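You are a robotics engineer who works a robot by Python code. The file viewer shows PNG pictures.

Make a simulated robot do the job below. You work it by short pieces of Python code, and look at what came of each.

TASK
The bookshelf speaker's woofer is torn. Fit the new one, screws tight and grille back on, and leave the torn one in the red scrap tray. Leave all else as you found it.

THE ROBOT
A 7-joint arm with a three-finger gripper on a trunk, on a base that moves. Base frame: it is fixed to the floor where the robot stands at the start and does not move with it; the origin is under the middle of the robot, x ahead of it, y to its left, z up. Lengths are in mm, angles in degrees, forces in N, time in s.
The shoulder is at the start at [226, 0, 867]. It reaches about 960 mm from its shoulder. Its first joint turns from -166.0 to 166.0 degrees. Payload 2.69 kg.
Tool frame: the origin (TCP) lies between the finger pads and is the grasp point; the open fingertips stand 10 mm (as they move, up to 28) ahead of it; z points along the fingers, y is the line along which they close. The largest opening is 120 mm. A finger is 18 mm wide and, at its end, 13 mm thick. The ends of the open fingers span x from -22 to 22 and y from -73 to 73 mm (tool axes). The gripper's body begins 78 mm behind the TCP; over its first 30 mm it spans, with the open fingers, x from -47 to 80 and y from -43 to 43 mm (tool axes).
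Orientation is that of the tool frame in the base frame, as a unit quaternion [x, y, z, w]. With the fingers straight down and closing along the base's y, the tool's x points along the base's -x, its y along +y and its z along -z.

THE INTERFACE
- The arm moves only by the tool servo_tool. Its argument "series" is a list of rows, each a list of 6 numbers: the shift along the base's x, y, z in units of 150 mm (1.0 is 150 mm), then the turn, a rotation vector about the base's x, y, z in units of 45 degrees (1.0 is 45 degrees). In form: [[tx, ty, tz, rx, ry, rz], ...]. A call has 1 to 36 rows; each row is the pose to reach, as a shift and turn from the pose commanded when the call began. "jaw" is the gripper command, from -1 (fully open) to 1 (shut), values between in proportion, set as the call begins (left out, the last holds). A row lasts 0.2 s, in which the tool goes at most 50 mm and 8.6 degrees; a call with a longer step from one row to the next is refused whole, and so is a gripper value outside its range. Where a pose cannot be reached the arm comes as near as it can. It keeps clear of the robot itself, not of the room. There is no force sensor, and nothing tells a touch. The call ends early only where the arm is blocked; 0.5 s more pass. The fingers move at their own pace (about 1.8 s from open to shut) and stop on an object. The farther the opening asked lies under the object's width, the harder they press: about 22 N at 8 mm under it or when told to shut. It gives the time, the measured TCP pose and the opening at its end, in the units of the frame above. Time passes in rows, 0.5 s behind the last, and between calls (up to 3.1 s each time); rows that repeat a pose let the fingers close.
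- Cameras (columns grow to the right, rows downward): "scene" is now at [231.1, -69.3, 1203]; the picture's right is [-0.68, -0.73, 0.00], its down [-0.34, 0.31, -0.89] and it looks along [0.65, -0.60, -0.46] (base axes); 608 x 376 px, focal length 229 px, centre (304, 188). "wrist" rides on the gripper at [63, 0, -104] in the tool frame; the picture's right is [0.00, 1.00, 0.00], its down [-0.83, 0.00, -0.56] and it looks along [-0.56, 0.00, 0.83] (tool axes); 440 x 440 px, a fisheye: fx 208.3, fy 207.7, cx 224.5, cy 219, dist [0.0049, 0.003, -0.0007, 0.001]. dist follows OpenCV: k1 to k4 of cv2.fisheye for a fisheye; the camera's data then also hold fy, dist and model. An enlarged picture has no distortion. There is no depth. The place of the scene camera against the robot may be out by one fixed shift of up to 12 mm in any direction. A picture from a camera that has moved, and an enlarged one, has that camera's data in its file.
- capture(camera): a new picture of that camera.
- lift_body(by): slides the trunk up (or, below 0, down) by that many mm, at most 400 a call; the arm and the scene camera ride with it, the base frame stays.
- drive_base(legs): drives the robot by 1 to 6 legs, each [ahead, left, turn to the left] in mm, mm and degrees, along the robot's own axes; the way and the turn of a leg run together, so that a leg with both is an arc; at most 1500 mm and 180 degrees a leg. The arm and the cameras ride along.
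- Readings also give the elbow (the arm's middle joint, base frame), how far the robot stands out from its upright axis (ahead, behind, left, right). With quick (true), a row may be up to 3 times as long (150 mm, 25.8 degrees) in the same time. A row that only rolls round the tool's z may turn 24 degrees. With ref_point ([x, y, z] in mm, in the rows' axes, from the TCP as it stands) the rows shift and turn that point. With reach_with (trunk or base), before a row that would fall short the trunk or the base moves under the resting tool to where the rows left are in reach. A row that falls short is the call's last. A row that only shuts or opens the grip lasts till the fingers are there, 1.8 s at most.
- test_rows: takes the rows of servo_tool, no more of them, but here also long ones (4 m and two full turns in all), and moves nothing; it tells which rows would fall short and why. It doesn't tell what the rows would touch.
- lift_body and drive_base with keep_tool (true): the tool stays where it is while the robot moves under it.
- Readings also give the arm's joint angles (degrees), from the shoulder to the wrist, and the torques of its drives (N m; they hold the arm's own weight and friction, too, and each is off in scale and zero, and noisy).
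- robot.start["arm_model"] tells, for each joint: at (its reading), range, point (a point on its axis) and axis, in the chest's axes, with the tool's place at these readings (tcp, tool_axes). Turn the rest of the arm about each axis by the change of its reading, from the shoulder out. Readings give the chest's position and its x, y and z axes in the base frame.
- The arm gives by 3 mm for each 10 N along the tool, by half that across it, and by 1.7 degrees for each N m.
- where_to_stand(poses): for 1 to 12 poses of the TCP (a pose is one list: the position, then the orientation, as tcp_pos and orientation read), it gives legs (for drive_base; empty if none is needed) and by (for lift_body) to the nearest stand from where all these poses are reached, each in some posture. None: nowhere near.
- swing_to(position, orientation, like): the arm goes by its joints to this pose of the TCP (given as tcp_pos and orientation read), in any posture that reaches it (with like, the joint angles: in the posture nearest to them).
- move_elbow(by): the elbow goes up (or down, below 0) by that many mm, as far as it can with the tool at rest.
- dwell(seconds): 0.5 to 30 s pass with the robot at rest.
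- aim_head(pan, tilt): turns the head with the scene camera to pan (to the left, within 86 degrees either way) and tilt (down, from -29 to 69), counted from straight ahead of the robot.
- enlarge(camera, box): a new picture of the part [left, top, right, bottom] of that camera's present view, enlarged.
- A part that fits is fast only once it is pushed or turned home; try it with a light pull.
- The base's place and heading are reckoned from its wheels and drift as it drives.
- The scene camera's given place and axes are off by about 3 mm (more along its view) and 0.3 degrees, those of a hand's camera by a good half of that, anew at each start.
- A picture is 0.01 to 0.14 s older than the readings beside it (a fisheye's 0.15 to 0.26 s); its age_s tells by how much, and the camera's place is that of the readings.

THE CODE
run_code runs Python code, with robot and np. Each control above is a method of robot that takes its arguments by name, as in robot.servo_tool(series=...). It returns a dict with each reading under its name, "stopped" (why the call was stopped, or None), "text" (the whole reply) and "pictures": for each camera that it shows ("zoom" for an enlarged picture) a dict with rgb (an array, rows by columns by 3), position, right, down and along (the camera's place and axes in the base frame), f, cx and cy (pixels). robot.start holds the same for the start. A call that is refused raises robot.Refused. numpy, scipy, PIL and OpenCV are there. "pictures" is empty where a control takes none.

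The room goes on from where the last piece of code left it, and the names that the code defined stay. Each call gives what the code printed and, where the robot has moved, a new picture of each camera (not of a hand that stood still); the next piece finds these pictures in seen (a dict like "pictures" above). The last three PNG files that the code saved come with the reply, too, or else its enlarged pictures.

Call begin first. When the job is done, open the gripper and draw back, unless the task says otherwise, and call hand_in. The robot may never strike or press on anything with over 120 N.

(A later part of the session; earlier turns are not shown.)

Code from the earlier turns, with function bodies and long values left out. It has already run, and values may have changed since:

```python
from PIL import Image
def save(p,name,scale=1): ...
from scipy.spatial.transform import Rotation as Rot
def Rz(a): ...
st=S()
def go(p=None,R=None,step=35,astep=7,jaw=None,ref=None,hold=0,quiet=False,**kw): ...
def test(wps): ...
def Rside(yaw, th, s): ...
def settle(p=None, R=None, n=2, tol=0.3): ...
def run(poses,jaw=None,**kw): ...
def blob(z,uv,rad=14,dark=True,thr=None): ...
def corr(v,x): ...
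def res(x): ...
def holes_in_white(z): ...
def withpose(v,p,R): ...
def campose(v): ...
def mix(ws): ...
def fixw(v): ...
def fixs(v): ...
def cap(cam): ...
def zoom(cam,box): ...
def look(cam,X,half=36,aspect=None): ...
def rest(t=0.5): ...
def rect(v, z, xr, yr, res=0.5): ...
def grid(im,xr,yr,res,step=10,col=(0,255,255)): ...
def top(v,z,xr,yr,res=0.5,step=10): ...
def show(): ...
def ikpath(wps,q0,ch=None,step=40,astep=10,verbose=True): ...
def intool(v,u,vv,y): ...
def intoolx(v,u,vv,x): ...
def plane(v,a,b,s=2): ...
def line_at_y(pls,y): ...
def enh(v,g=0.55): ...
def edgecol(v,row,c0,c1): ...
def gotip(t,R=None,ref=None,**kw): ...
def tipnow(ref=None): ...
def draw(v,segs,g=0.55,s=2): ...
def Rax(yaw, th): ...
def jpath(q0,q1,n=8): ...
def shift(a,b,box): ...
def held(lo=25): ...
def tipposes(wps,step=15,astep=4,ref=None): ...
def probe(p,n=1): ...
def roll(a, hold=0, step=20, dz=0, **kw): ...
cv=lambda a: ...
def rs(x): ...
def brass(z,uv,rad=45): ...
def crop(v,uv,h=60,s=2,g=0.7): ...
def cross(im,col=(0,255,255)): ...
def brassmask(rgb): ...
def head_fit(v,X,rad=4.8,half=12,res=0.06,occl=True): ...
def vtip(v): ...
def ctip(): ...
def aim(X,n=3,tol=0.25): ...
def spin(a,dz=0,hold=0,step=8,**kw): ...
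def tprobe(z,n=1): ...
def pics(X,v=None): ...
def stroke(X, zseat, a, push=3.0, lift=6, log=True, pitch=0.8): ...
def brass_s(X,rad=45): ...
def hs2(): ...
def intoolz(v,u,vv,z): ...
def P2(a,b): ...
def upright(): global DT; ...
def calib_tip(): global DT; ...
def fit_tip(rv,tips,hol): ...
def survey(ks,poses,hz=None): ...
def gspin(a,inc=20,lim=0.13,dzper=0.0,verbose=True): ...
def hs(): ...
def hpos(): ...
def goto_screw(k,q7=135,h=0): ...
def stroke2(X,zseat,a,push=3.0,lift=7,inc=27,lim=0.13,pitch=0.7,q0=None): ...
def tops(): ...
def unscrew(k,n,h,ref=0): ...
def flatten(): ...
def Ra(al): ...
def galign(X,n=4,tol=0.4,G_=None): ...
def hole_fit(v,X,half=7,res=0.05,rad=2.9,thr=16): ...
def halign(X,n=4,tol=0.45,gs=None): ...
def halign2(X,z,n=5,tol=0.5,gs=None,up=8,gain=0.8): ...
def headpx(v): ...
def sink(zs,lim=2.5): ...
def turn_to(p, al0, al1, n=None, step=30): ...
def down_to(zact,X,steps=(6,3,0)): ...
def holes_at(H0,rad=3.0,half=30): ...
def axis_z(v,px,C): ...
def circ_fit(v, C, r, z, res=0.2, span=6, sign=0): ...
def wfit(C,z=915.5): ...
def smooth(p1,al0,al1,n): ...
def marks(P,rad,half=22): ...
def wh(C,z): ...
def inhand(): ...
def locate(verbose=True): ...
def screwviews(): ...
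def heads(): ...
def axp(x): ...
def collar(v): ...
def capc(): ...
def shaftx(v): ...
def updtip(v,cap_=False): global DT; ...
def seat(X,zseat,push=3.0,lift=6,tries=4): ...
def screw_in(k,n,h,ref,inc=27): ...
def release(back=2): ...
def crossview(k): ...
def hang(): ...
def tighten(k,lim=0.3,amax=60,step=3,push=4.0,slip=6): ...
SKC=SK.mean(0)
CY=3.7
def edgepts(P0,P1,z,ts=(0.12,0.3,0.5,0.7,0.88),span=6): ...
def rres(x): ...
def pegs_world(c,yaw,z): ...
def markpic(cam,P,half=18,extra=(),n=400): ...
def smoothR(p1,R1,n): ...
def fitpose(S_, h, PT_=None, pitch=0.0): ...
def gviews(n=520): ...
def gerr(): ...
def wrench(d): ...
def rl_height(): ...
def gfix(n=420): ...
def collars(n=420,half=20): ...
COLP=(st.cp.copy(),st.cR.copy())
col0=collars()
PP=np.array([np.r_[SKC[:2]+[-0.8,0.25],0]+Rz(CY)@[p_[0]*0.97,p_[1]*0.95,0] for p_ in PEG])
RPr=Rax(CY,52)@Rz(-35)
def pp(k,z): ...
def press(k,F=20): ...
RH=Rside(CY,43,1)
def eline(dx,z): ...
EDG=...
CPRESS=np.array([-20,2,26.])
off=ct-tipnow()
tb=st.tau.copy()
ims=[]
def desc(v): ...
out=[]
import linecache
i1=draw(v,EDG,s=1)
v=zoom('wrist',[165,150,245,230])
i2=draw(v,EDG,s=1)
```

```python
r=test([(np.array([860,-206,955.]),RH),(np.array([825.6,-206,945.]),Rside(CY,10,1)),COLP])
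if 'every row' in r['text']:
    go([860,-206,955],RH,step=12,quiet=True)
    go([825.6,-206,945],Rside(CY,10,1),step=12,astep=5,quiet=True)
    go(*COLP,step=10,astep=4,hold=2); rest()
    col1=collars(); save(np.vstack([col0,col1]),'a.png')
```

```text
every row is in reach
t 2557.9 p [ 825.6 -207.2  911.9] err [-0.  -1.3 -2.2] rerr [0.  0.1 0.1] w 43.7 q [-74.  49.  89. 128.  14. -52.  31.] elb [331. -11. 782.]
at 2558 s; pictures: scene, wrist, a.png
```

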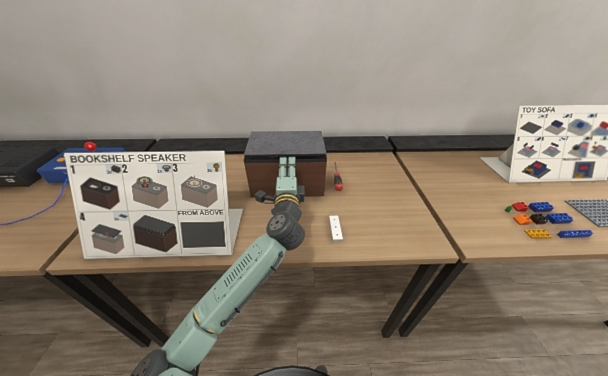

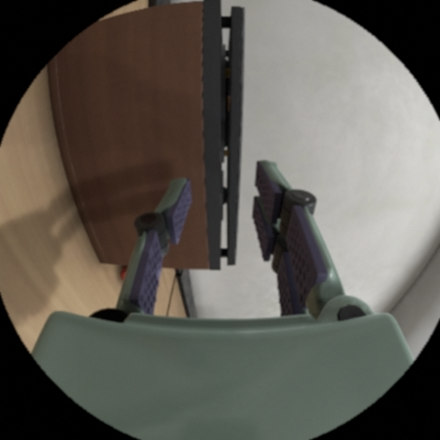

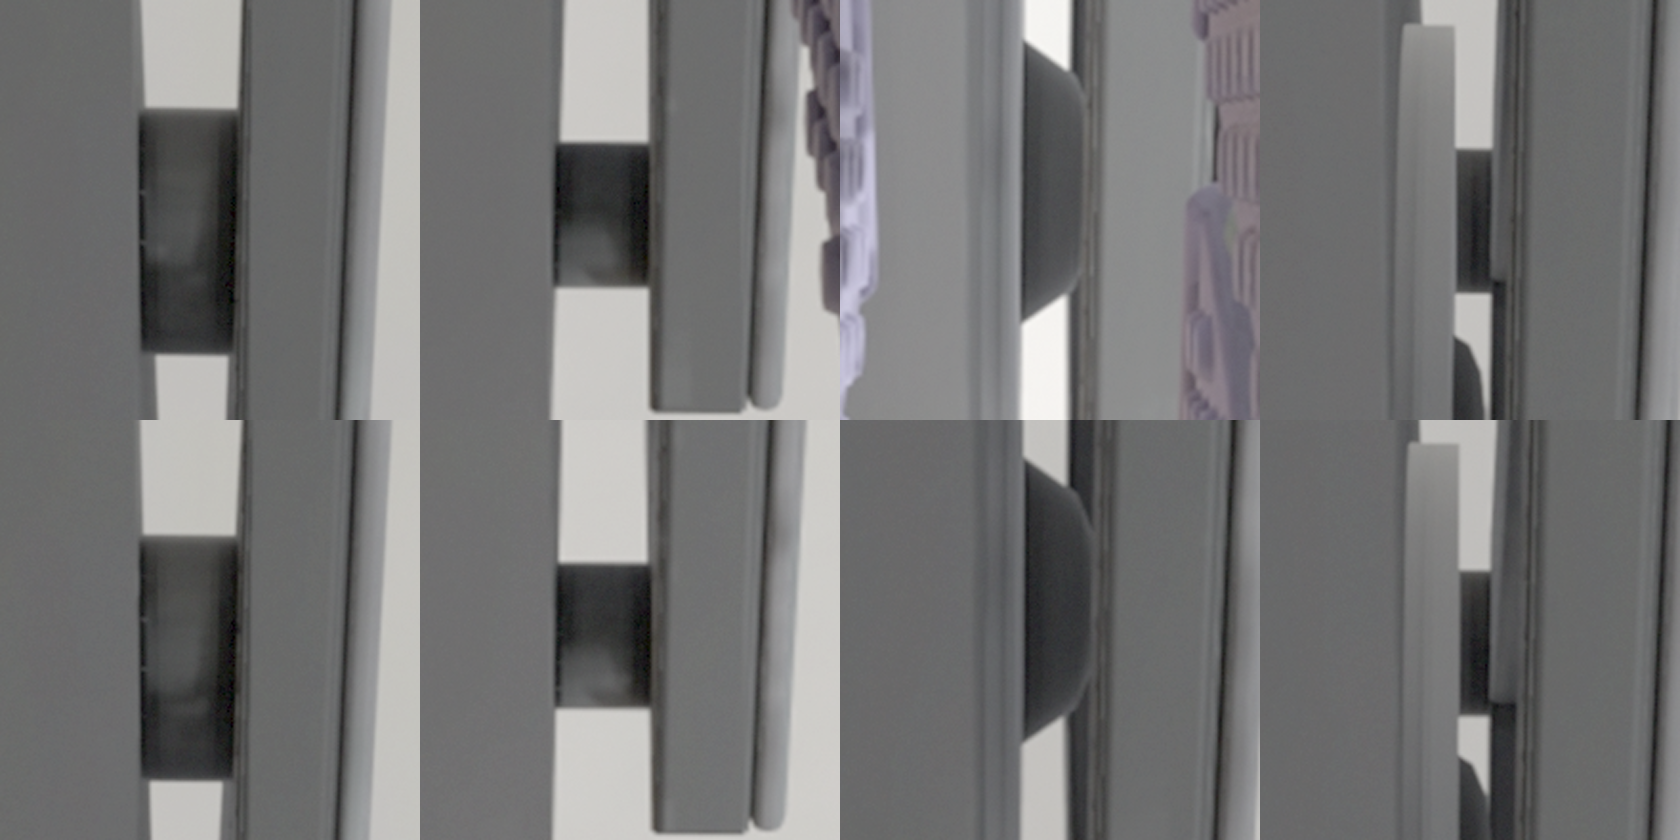

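```python
a=zoom('scene',[62,148,232,262]); save(a,'a.png',2)
b=zoom('scene',[75,205,180,260]); save(b,'b.png',2)
```

```text
at 2558 s; pictures: a.png, b.png
```

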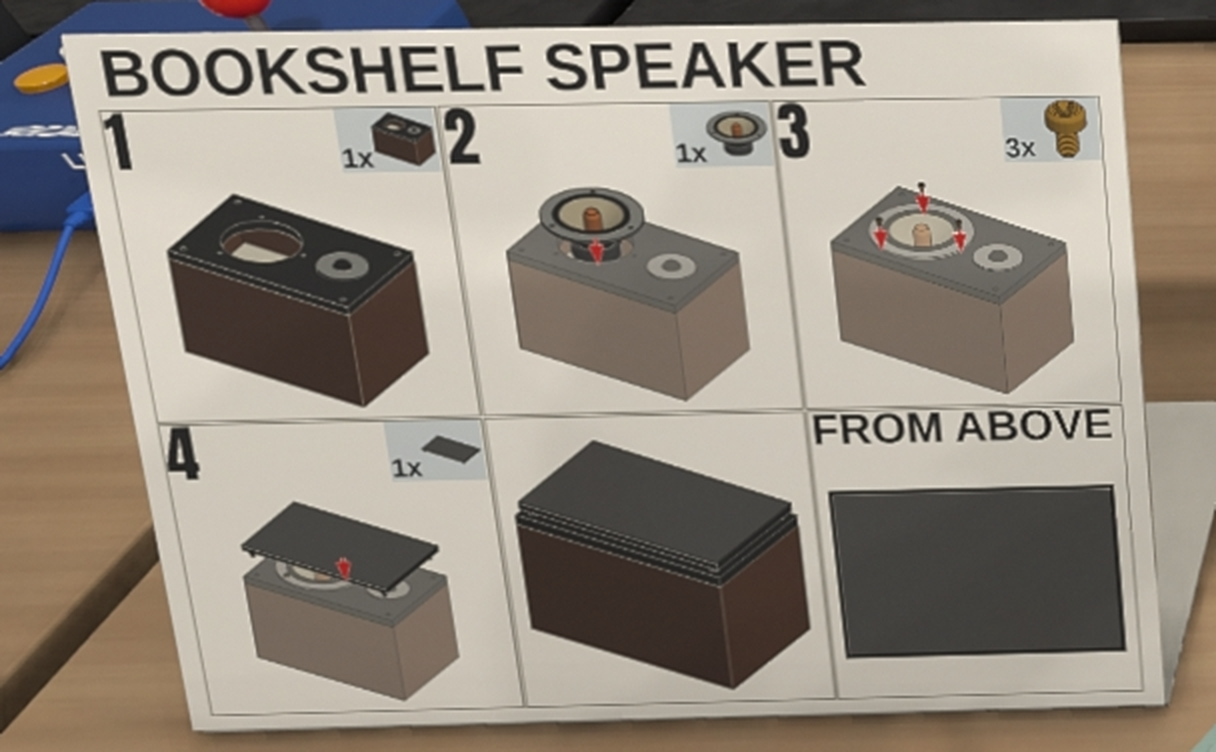

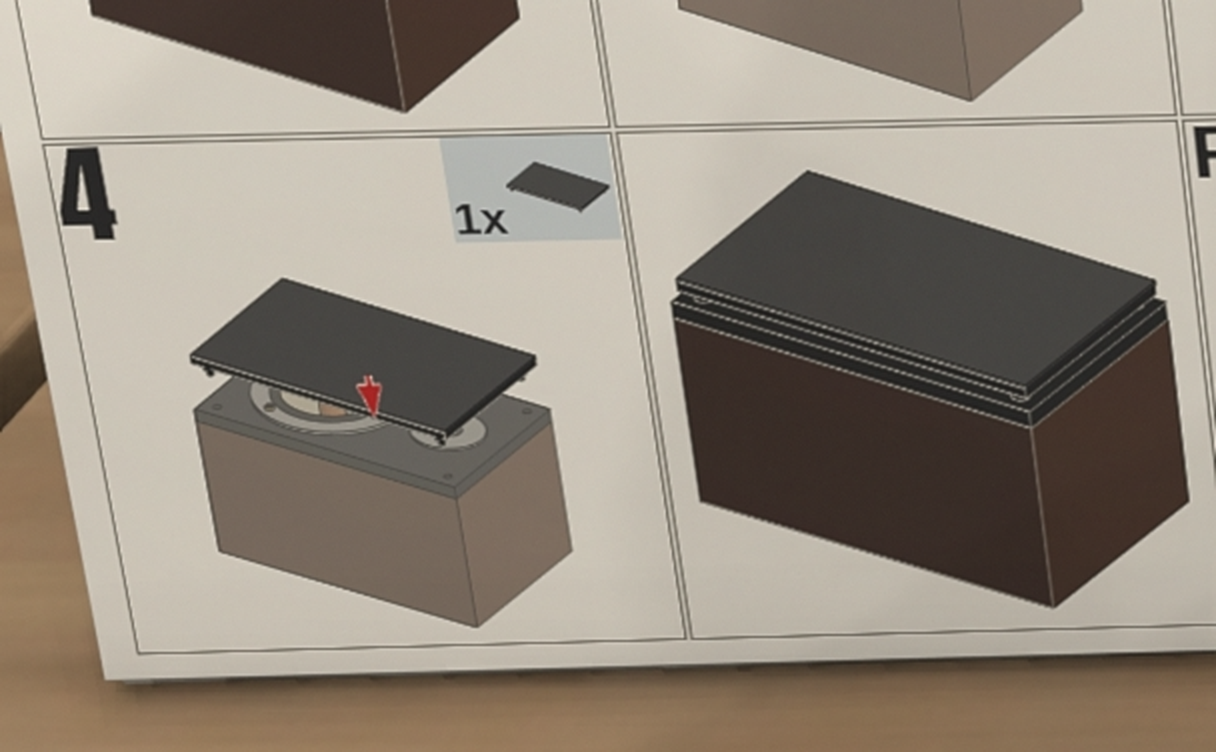

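```python
def pp(k,z): return PP[k]+[0,0,z]-RPr@CPRESS
def press(k,F=20):
    go(pp(k,950),RPr,step=20,quiet=True); go(pp(k,934),RPr,step=5,hold=1,quiet=True); rest(); tb=st.tau.copy(); log=[]
    for z in np.arange(931,912,-1.5):
        go(pp(k,z),RPr,step=1.5,hold=1,quiet=True); rest(); F_,M_=wrench(st.tau-tb); c=st.p+st.R@CPRESS; log.append('%.1f:%.1f/%.0fN'%(z,c[2],F_[2]))
        if F_[2]>F: break
    print(k,' '.join(log),c.round(1),st.w); s=look('scene',SKC+[0,0,20],half=36)
    go(pp(k,950),RPr,step=5,quiet=True); return s
print(np.round(Rot.from_matrix(RPr@(Rax(CY,52)@Rz(-35)).T).magnitude(),4))
wps=[([830,-210,1000],Rside(CY,0,1)),([860,-230,1020],Rax(CY,30)@Rz(-60)),([900,-250,1020],RPr)]
for k in (1,2,3,0): wps+=[(pp(k,950),RPr),(pp(k,915),RPr),(pp(k,950),RPr)]
r=test(wps)
if 'every row' in r['text']:
    go(*wps[0],step=20,jaw=1); go(*wps[1],step=20,astep=6); go(*wps[2],step=20,astep=6); go(*wps[3],step=15,hold=1)
    s=press(1,F=27); save(enh(s,0.5),'b.png',1.5)
```

```text
0.0
every row is in reach
t 2559.8 p [ 830.6 -209.6 1002.4] err [0.6 0.4 2.4] rerr [-0.1  0.2  0.1] w 0.0 q [-67.  59.  77. 130.   1. -62.  33.] elb [376.  13. 842.] 
t 2562.0 p [ 860.2 -231.1 1021. ] err [ 0.2 -1.1  1. ] rerr [-0.  -0.3  0.4] w 0.0 q [-58.  91.  71. 115. -47. -75.  59.] elb [ 442.   28. 1032.] 
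t 2563.5 p [ 898.8 -250.7 1018.9] err [-1.2 -0.7 -1.1] rerr [-0.2  0.2 -0.2] w 0.0 q [-45. 101.  73.  90. -73. -82.  97.] elb [ 495.  -37. 1093.] 
t 2565.0 p [ 914.1 -297.5  982. ] err [-2.3 -0.7  2.1] rerr [-0.3 -0.  -0.1] w 0.0 q [-39. 100.  77.  88. -70. -79.  92.] elb [ 518.  -59. 1080.] 
1 931.0:930.7/-1N 929.5:930.4/2N 928.0:930.3/3N 926.5:930.1/6N 925.0:930.0/10N 923.5:930.0/12N 922.0:929.5/13N 920.5:929.4/16N 919.0:929.5/18N 917.5:929.4/22N 916.0:929.4/25N 914.5:929.4/26N 913.0:929.3/28N [ 919.7 -310.4  929.3] 0.0
at 2582 s; pictures: scene, wrist, b.png
```

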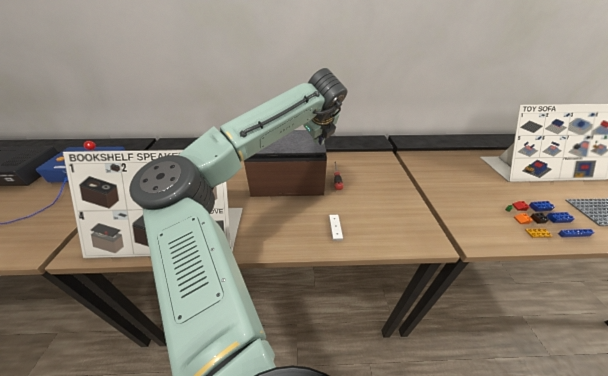

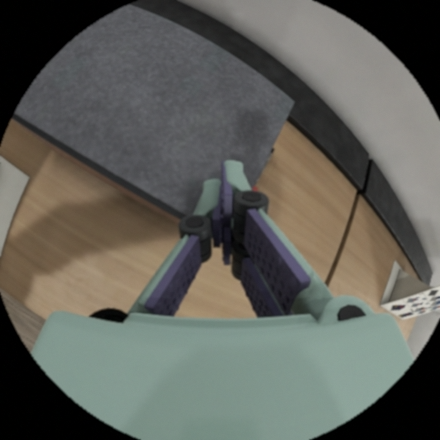

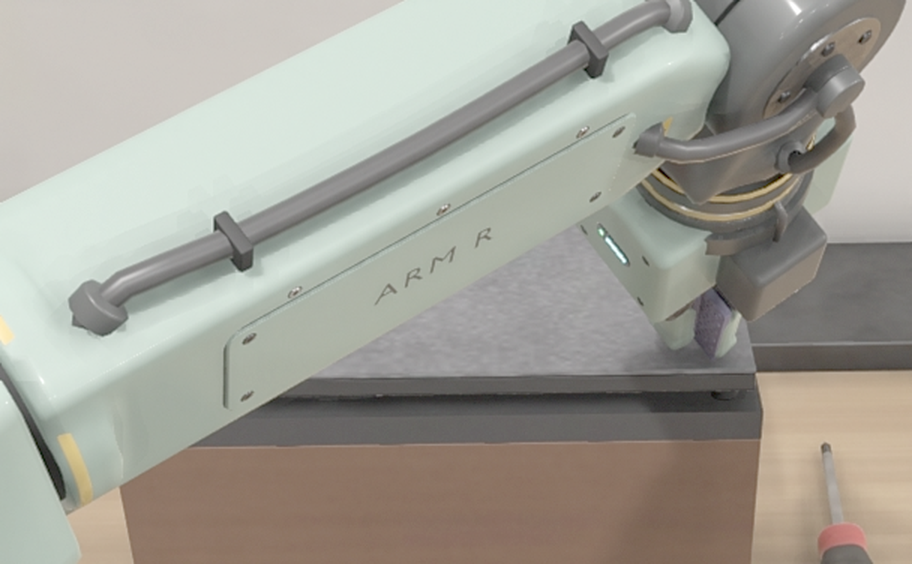

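```python
for k in (2,3,0):
    s=press(k,F=25); show()
save(enh(s,0.5),'b.png',1.5)
```

```text
2 931.0:930.4/-0N 929.5:930.7/3N 928.0:930.6/5N 926.5:930.5/8N 925.0:930.5/10N 923.5:930.4/10N 922.0:930.3/14N 920.5:929.4/16N 919.0:929.4/18N 917.5:929.3/21N 916.0:929.4/23N 914.5:929.3/26N [1063.1 -301.1  929.3] 0.0
t 2600.5 p [1058.9 -287.   980.6] err [-0.   0.5  0.7] rerr [ 0.2 -0.1 -0.2] w 0.0 q [-15. 100.  79.  38. -71. -70. 118.] elb [ 575. -198. 1078.] 
3 931.0:930.3/-1N 929.5:930.5/4N 928.0:930.3/5N 926.5:929.9/6N 925.0:929.9/7N 923.5:929.9/10N 922.0:929.8/11N 920.5:929.7/15N 919.0:929.7/15N 917.5:929.6/19N 916.0:929.6/22N 914.5:929.6/24N 913.0:928.6/25N [1047.7  -64.4  928.6] 0.0
t 2620.4 p [1042.2  -52.5  979.1] err [-1.4 -1.6 -0.8] rerr [ 0.1 -0.  -0.2] w 0.0 q [-28.  98.  72.  27. -77. -68. 145.] elb [ 554. -116. 1076.] 
0 931.0:931.2/0N 929.5:930.4/1N 928.0:930.3/3N 926.5:930.2/6N 925.0:930.6/10N 923.5:930.7/13N 922.0:930.6/15N 920.5:930.6/17N 919.0:930.5/19N 917.5:930.5/22N 916.0:930.5/25N [904.9 -74.5 930.5] 0.0
t 2637.3 p [899.  -59.9 978.7] err [-2.1  0.2 -1.2] rerr [ 0.1 -0.1 -0.1] w 0.0 q [-60.  94.  72.  84. -75. -74. 118.] elb [ 426.   33. 1050.]
at 2637 s; pictures: scene, wrist, b.png
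```

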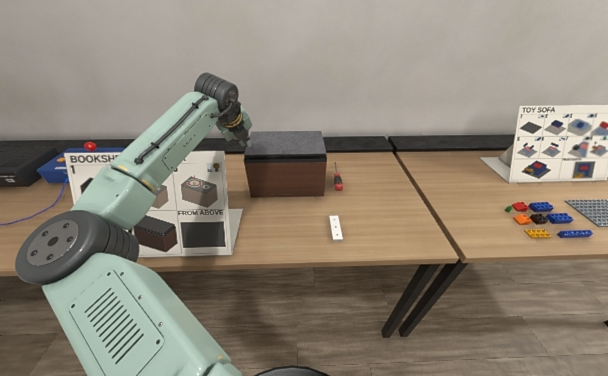

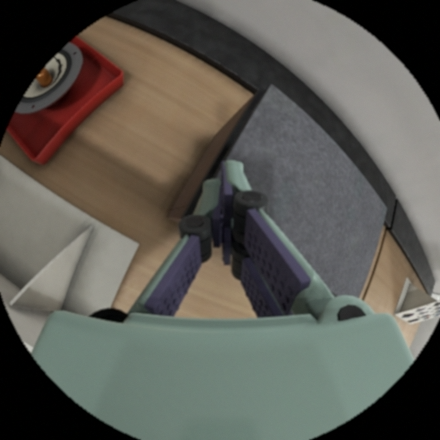

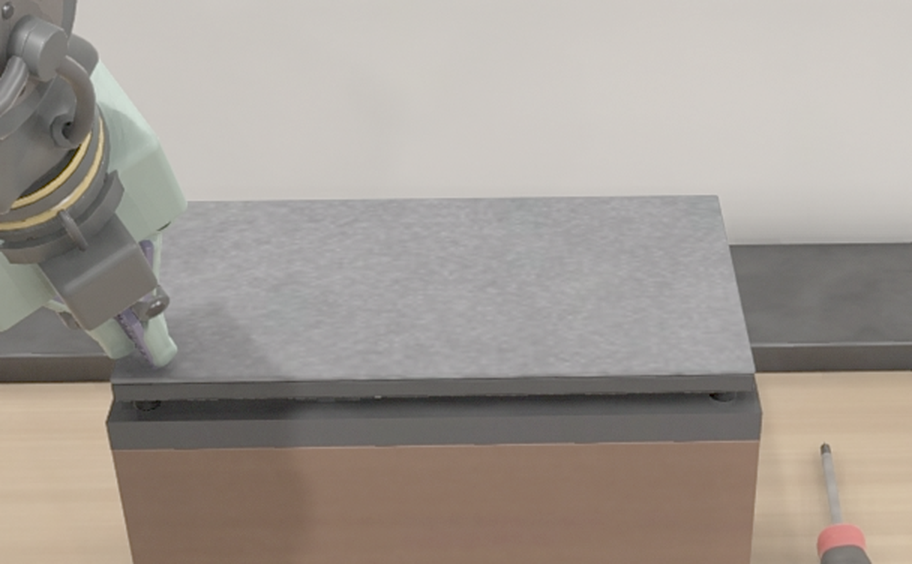

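```python
wps=[(st.cp+[0,0,60],RPr),(np.array([880,-250,1050.]),RPr),(np.array([780,-300,1060.]),RPr)]
r=test(wps)
if 'every row' in r['text']:
    go(*wps[0],step=20,hold=1); rest()
    vt=zoom('wrist',[0,20,170,190]); save(enh(vt,0.7),'a.png',1.6)
    go(*wps[1],step=25,quiet=True); go(*wps[2],step=25,jaw=-1,hold=6); rest(); show()
    s=zoom('scene',[220,110,380,250]); save(enh(s,0.7),'b.png',2)
```

```text
every row is in reach
t 2638.2 p [ 901.2  -62.  1037.3] err [ 0.1 -1.9 -2.6] rerr [ 0.1 -0.1 -0.2] w 0.0 q [-58.  98.  68.  79. -78. -78. 121.] elb [ 436.   23. 1085.] 
t 2643.0 p [ 780.1 -299.4 1061. ] err [0.1 0.6 1. ] rerr [ 0.1 -0.2 -0.1] w 119.6 q [-51. 106.  65. 110. -80. -90.  81.] elb [ 460.  -14. 1133.] 
t 2643.5 p [ 780.1 -299.4 1061. ] err [0.1 0.6 1. ] rerr [ 0.1 -0.2 -0.1] w 119.6 q [-51. 106.  65. 110. -80. -90.  81.] elb [ 460.  -14. 1133.]
at 2644 s; pictures: scene, wrist, a.png, b.png
```

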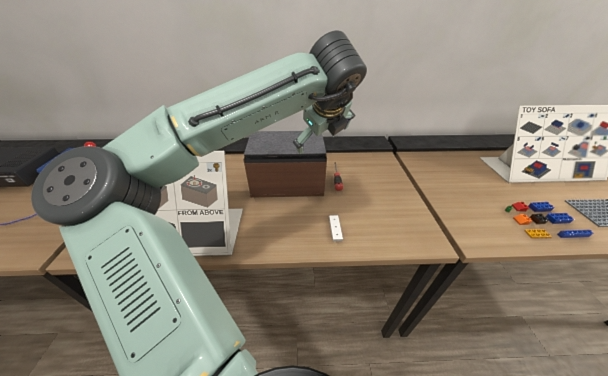

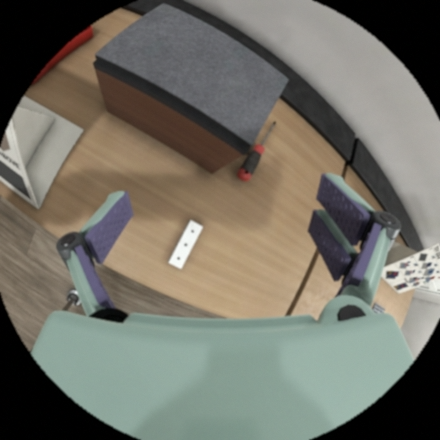

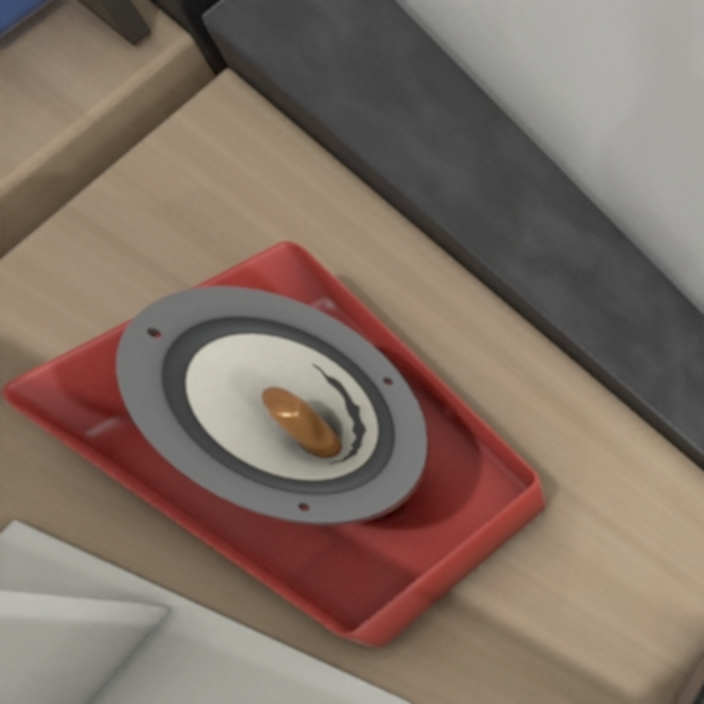

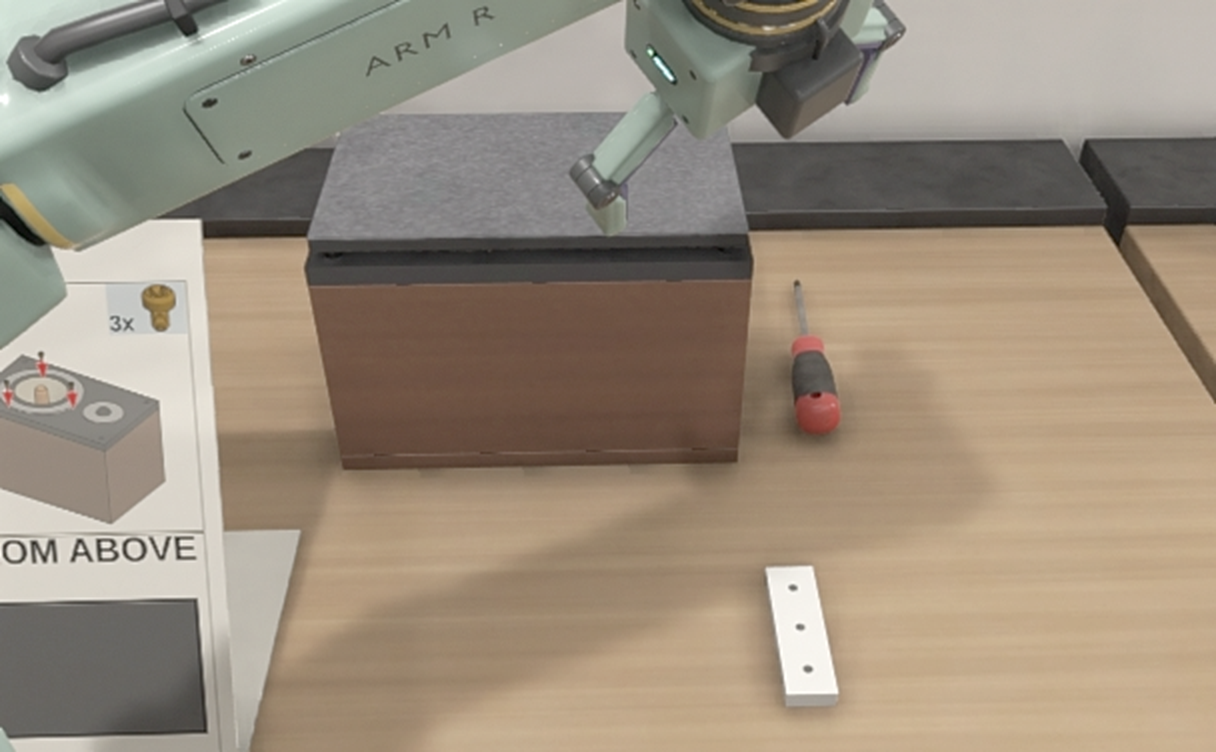

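```python
wps=[(np.array([730,-400,1090.]),RPr)]
r=test(wps)
if 'every row' in r['text']:
    go(*wps[0],step=25,hold=2); rest(1.0); show()
s=zoom('scene',[220,110,380,250]); save(enh(s,0.7),'b.png',2)
```

```text
every row is in reach
t 2645.1 p [ 729.7 -400.  1090.6] err [-0.3  0.   0.6] rerr [ 0.1 -0.2  0. ] w 119.6 q [-40. 114.  64. 112. -84. -96.  68.] elb [ 491.  -75. 1177.] 
t 2646.1 p [ 729.9 -400.1 1090.6] err [-0.1 -0.1  0.6] rerr [ 0.1 -0.2 -0.1] w 119.6 q [-40. 114.  64. 112. -84. -96.  68.] elb [ 490.  -75. 1178.]
at 2646 s; pictures: scene, wrist, b.png
```

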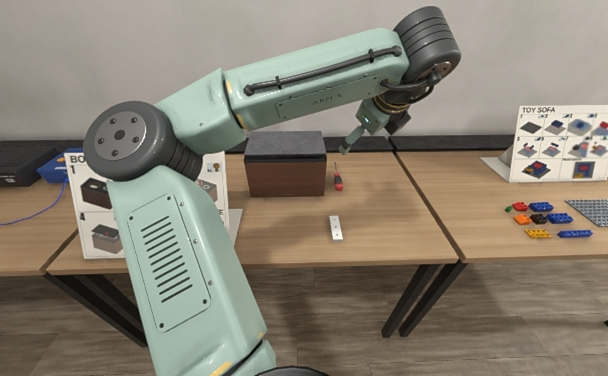

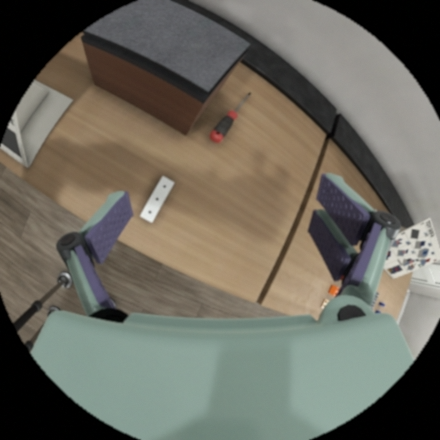

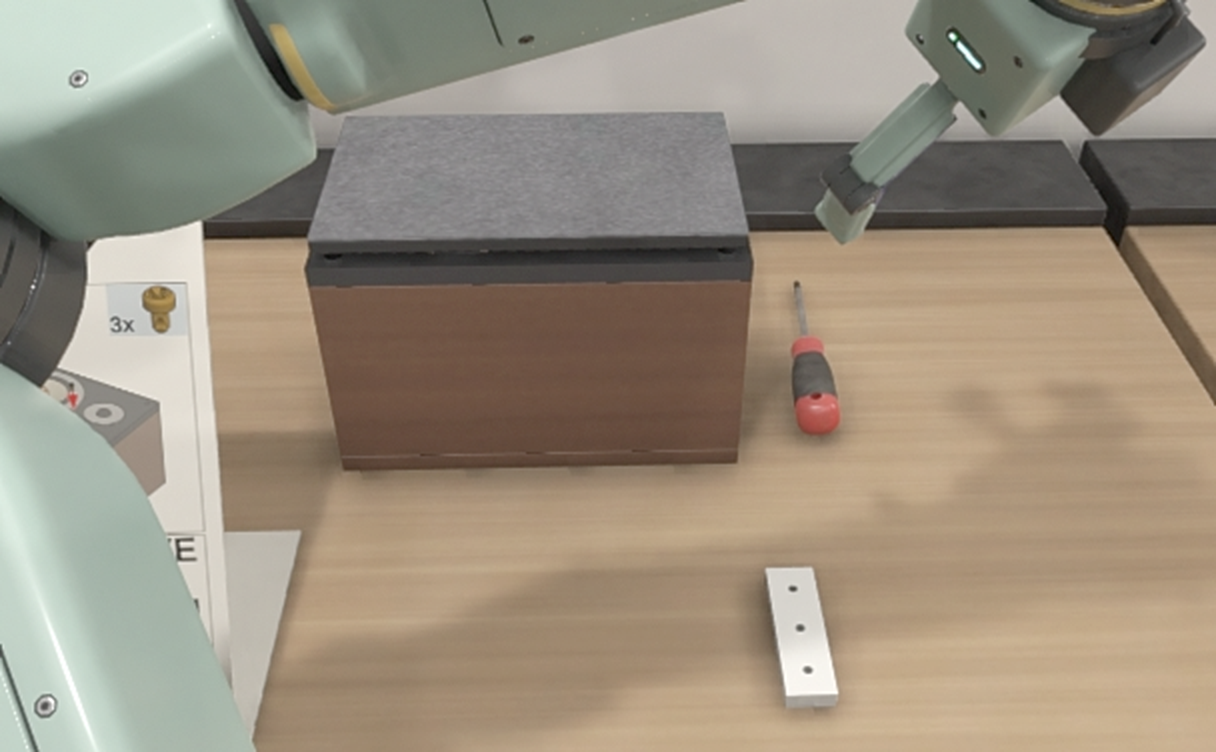

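Request:
hand_in()

```text
Handed in.
```

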